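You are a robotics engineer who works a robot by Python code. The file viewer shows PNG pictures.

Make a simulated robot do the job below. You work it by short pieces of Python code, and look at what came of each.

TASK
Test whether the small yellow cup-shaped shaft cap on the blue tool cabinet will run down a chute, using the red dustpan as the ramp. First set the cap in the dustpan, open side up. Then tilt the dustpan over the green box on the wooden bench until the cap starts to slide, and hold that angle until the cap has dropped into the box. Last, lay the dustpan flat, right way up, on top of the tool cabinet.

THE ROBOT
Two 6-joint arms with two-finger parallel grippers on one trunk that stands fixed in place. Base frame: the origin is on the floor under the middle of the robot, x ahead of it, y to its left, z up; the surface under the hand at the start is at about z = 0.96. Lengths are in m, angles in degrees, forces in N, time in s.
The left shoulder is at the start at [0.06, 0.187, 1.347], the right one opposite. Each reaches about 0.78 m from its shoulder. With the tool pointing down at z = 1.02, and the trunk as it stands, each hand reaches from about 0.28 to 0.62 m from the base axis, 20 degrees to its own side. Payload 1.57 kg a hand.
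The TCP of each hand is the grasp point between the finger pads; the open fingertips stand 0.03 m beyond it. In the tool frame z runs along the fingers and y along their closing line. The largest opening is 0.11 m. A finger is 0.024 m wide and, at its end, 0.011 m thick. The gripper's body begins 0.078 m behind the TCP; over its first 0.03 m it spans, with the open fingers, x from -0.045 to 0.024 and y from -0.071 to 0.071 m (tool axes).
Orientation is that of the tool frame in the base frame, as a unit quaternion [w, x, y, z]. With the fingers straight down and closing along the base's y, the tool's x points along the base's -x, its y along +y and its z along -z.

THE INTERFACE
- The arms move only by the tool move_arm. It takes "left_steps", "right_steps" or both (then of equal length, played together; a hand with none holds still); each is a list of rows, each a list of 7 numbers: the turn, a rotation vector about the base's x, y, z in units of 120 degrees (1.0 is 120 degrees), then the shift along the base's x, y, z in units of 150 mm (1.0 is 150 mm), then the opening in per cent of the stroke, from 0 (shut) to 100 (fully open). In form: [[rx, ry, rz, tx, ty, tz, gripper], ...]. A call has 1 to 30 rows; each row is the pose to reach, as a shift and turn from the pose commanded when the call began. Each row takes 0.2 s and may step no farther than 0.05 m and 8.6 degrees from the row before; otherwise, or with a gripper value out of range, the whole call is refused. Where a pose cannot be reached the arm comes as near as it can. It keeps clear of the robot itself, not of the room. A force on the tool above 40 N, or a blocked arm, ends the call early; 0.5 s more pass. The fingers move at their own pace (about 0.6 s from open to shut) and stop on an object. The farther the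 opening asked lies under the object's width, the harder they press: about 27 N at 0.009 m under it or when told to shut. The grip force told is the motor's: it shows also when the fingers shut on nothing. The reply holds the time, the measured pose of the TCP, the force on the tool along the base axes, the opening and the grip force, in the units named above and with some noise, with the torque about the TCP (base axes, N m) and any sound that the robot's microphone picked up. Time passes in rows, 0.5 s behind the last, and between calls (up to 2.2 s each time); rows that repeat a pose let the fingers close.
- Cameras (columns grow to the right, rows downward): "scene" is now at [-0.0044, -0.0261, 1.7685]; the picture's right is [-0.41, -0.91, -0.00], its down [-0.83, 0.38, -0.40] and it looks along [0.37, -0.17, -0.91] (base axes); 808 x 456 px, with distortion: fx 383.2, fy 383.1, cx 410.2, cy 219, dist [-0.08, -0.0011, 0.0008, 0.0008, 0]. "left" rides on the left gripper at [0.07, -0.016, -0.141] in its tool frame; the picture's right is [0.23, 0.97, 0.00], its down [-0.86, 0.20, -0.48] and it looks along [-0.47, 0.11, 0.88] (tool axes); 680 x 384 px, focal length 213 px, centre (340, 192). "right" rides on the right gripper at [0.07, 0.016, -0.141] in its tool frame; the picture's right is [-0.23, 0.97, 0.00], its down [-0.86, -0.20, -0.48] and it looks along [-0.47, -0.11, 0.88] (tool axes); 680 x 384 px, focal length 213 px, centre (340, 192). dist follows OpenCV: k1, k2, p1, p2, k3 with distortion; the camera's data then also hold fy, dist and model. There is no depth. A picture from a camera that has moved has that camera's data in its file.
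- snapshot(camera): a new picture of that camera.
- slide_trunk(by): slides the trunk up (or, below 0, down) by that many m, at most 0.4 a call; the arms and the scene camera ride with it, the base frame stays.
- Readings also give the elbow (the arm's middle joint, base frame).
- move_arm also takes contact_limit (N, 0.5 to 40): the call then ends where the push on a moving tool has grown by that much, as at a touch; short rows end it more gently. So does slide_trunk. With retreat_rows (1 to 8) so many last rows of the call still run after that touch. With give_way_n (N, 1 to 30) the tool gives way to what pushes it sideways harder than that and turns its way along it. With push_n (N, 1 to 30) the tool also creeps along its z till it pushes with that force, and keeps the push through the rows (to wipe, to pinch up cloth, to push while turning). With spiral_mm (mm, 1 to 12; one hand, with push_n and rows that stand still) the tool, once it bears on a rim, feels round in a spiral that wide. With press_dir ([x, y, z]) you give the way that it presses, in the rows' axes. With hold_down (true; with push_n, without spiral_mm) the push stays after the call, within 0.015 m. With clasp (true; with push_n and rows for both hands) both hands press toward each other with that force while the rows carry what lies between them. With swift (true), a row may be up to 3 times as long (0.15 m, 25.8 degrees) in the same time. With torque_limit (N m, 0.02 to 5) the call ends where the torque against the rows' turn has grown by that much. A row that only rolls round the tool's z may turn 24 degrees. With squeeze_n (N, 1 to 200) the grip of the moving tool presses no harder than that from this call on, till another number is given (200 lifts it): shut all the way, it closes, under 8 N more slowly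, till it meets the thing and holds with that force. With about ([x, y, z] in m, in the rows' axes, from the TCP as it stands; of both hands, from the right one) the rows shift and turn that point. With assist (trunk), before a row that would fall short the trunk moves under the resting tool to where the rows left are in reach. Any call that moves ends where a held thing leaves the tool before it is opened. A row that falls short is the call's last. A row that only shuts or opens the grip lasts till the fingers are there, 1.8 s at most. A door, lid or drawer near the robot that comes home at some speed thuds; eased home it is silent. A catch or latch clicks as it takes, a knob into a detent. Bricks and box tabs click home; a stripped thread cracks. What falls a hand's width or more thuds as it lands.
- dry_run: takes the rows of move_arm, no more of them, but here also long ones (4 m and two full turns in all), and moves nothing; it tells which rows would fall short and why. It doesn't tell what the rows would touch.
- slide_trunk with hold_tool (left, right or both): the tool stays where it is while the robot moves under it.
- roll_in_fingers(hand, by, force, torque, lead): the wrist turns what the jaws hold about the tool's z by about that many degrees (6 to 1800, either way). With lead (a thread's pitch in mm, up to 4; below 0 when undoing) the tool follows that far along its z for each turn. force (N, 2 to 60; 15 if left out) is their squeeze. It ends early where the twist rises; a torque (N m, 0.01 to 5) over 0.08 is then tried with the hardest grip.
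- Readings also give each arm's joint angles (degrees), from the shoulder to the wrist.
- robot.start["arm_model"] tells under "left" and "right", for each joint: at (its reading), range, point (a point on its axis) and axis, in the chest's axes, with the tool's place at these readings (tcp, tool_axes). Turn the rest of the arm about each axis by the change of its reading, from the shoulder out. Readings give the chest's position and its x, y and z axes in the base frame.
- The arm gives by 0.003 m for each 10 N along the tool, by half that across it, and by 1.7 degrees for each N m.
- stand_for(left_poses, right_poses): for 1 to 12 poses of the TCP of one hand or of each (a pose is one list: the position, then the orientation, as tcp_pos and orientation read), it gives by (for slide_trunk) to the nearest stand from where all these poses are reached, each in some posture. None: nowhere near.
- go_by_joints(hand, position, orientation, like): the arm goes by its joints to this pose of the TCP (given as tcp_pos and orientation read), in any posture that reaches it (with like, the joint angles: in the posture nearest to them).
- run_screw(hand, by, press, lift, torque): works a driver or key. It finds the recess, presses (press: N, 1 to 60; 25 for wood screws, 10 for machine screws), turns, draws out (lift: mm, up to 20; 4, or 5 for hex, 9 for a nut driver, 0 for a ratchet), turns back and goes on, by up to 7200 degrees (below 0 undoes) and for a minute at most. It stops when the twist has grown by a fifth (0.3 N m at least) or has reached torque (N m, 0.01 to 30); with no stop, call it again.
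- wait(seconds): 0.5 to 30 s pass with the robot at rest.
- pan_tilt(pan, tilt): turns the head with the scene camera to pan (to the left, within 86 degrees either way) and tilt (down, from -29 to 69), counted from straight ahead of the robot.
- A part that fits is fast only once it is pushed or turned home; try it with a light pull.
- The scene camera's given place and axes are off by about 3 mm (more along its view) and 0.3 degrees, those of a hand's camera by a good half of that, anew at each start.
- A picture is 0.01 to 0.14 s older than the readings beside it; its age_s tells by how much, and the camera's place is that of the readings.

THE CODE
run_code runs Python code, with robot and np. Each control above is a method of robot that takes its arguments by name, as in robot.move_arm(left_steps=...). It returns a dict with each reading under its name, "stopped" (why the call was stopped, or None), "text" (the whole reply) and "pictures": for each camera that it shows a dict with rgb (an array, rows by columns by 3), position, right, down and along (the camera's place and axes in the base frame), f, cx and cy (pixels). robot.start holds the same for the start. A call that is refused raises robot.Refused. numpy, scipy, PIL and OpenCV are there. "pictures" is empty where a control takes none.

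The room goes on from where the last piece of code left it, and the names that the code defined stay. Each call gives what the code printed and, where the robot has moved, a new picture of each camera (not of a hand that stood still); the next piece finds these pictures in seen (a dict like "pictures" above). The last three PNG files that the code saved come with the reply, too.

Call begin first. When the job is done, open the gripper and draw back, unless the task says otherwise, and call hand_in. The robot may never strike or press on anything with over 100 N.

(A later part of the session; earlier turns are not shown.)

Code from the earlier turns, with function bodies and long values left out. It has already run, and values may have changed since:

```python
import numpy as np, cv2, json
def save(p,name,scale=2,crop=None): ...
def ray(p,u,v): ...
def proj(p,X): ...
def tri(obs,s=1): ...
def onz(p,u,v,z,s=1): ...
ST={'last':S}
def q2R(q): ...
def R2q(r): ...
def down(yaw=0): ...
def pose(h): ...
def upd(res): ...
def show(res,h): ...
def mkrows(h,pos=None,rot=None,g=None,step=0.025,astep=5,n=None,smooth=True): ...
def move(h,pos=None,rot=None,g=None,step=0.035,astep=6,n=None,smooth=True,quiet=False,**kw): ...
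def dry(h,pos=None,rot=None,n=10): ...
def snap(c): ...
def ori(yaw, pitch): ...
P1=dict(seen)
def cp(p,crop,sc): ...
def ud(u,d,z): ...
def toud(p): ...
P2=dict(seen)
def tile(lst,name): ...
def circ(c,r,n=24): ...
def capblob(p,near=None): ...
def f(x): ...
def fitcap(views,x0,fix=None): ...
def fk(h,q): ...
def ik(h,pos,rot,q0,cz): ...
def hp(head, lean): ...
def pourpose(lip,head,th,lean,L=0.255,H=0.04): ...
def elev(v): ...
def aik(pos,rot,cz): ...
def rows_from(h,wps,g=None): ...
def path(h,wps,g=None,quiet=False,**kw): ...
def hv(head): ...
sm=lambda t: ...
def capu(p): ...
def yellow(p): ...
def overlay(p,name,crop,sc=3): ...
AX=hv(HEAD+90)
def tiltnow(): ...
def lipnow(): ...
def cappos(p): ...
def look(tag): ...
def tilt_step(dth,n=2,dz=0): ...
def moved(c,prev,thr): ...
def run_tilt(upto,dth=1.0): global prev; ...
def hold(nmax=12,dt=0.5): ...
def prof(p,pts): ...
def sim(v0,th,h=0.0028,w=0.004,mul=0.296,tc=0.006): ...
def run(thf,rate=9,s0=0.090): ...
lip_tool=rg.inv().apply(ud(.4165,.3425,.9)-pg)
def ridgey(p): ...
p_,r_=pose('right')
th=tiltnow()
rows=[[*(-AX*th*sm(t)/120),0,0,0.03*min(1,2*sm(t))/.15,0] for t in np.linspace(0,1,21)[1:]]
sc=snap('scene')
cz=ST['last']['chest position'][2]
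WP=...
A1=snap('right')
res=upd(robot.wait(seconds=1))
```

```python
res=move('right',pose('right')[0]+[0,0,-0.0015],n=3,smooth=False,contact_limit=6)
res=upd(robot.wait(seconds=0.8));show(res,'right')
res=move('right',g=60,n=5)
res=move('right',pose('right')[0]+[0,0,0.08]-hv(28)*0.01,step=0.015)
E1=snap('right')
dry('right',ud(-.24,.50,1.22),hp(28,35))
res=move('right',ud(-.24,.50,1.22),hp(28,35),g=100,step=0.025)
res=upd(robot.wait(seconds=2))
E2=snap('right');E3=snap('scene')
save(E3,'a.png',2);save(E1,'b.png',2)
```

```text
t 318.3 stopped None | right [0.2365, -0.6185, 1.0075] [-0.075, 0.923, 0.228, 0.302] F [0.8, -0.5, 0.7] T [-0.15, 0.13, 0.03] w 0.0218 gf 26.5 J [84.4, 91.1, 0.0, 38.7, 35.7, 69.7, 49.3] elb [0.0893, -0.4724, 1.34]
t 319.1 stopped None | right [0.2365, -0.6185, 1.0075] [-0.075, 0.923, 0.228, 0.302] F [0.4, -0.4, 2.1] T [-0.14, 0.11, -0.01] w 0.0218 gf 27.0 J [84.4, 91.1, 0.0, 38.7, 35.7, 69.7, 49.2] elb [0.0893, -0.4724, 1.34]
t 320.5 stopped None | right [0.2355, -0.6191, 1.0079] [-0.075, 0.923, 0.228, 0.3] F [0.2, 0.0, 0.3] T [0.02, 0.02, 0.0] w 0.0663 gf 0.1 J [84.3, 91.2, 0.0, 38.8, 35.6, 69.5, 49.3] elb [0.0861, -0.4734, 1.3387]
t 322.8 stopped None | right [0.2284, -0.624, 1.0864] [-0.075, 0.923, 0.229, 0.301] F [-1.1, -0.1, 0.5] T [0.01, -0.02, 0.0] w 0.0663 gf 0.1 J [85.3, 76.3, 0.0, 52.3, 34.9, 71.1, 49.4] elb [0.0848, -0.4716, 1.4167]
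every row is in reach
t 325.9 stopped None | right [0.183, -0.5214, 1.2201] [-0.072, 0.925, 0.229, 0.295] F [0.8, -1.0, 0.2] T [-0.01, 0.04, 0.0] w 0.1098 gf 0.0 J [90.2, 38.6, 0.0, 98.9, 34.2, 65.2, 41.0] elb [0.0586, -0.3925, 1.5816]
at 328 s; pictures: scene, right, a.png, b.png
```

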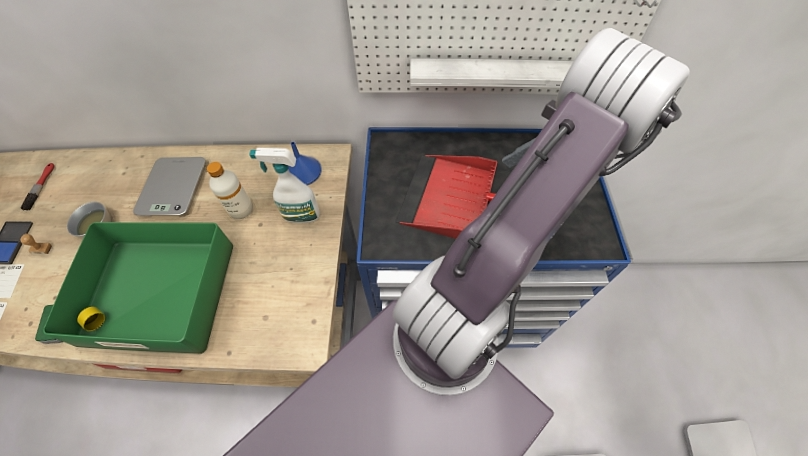

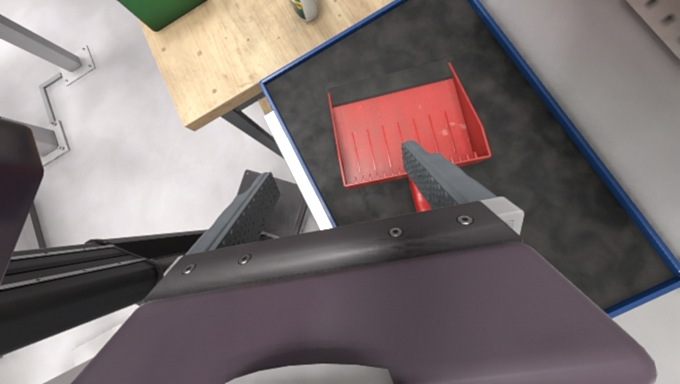

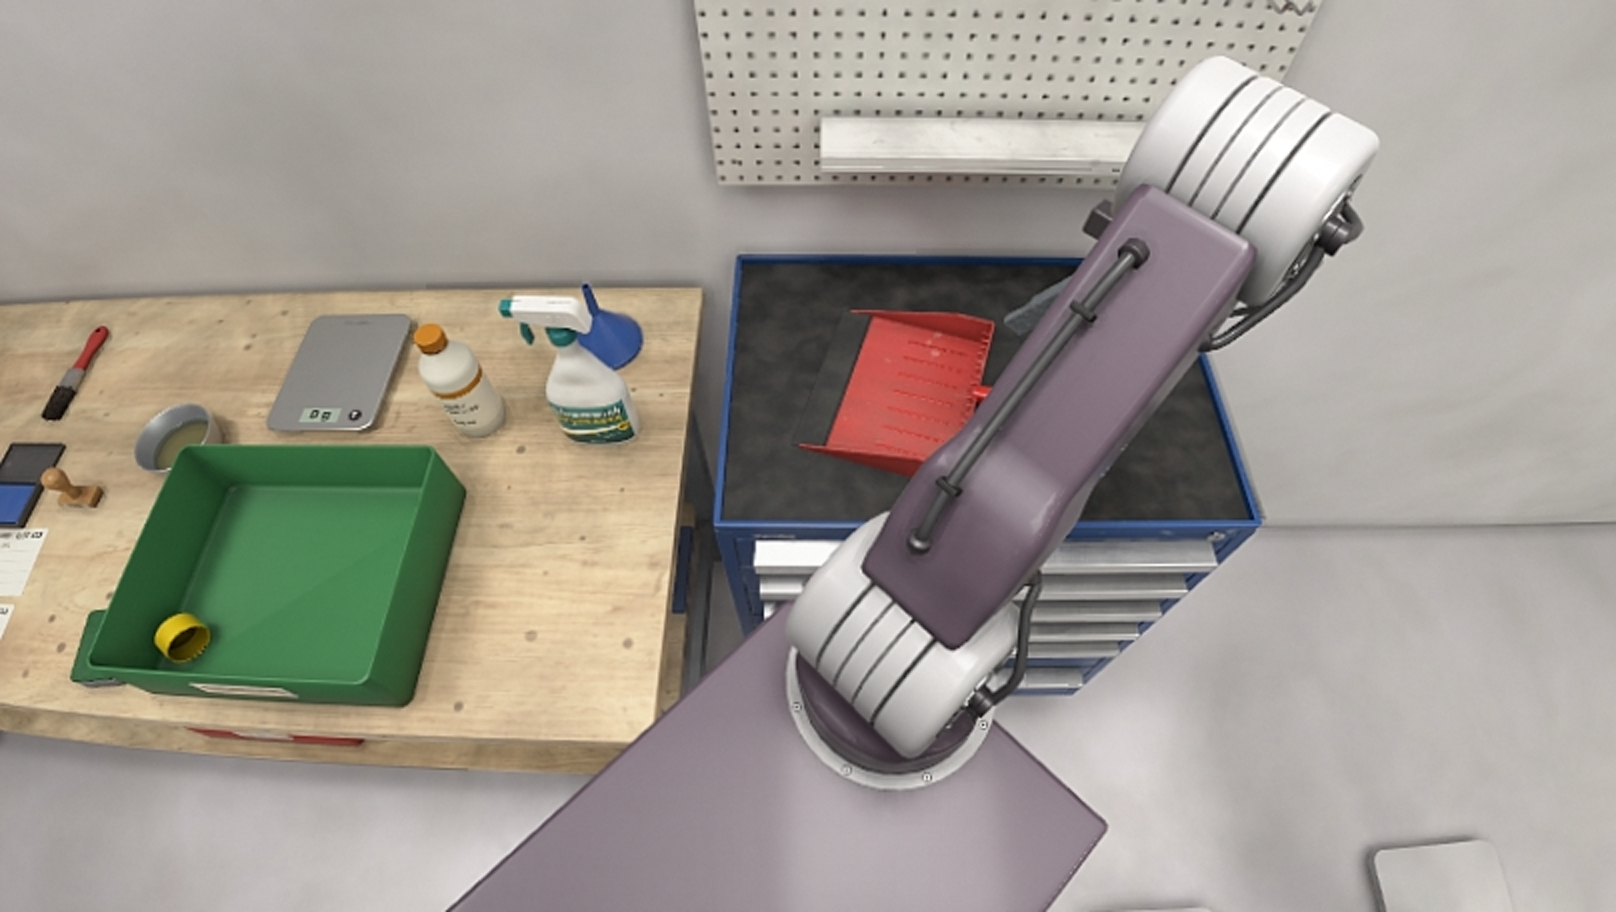

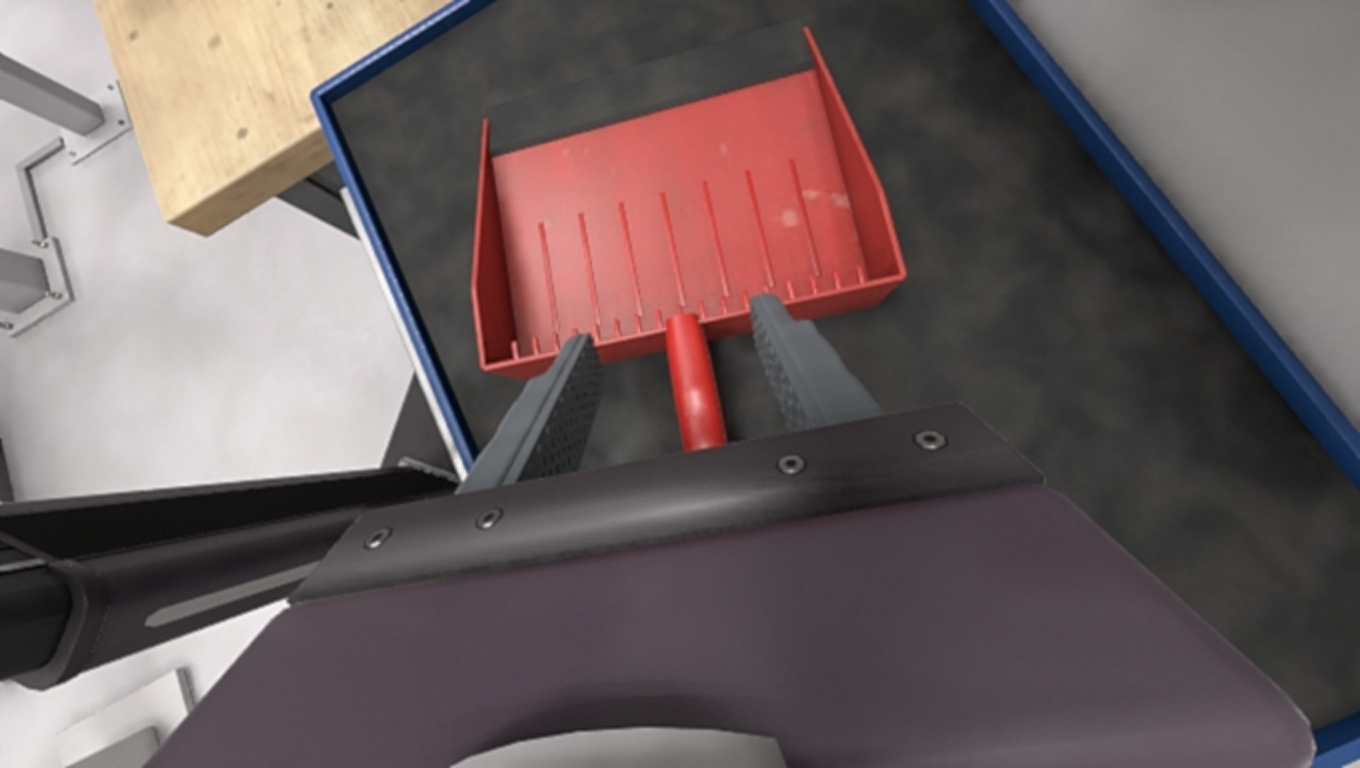

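```python
s0=cp(P1['scene'],(190,110),4);s1=cp(E3,(0,0),2)
for n,a0,a1,z in [('spray neck',(1092,205),(561,333),1.116),('nozzle',(1022,112),(505,308),1.16),('oil cap',(866,95),(430,334),1.07),('box A',(460,606),(368,683),1.014),('box C',(402,90),(183,447),1.014),('funnel tip',(1168,145),(586,286),1.02)]:
    print(n,np.round((onz(*s1(*a1),z)-onz(*s0(*a0),z))*1000))
e1=cp(E1,(0,0),2);e2=cp(E2,(0,0),1)
for n,o in dict(backL=[e1(484,368),e2(344,187)],backR=[e1(905,274),e2(491,156)],ridgeL=[e1(492,157),e2(333,107)],ridgeR=[e1(814,70),e2(452,78)]).items():
    X,er=tri(o);print(n,toud(X),er)
```

```text
spray neck [3. 3. 0.]
nozzle [1. 3. 0.]
oil cap [-0.  3.  0.]
box A [-3.  0.  0.]
box C [9. 6. 0.]
funnel tip [2. 3. 0.]
backL [-0.2041  0.4941  1.0073] [[-0.1, 1.4], [0.1, -1.0]]
backR [-0.2766  0.7265  1.0127] [[-0.8, 1.1], [0.6, -0.7]]
ridgeL [-0.0451  0.5487  0.971 ] [[0.0, -0.1], [-0.0, 0.0]]
ridgeR [-0.1117  0.7776  0.9625] [[-0.6, 0.8], [0.5, -0.5]]
at 328 s; pictures: none, as the robot has not moved
```

Request:
hand_in()

```text
Handed in.
```

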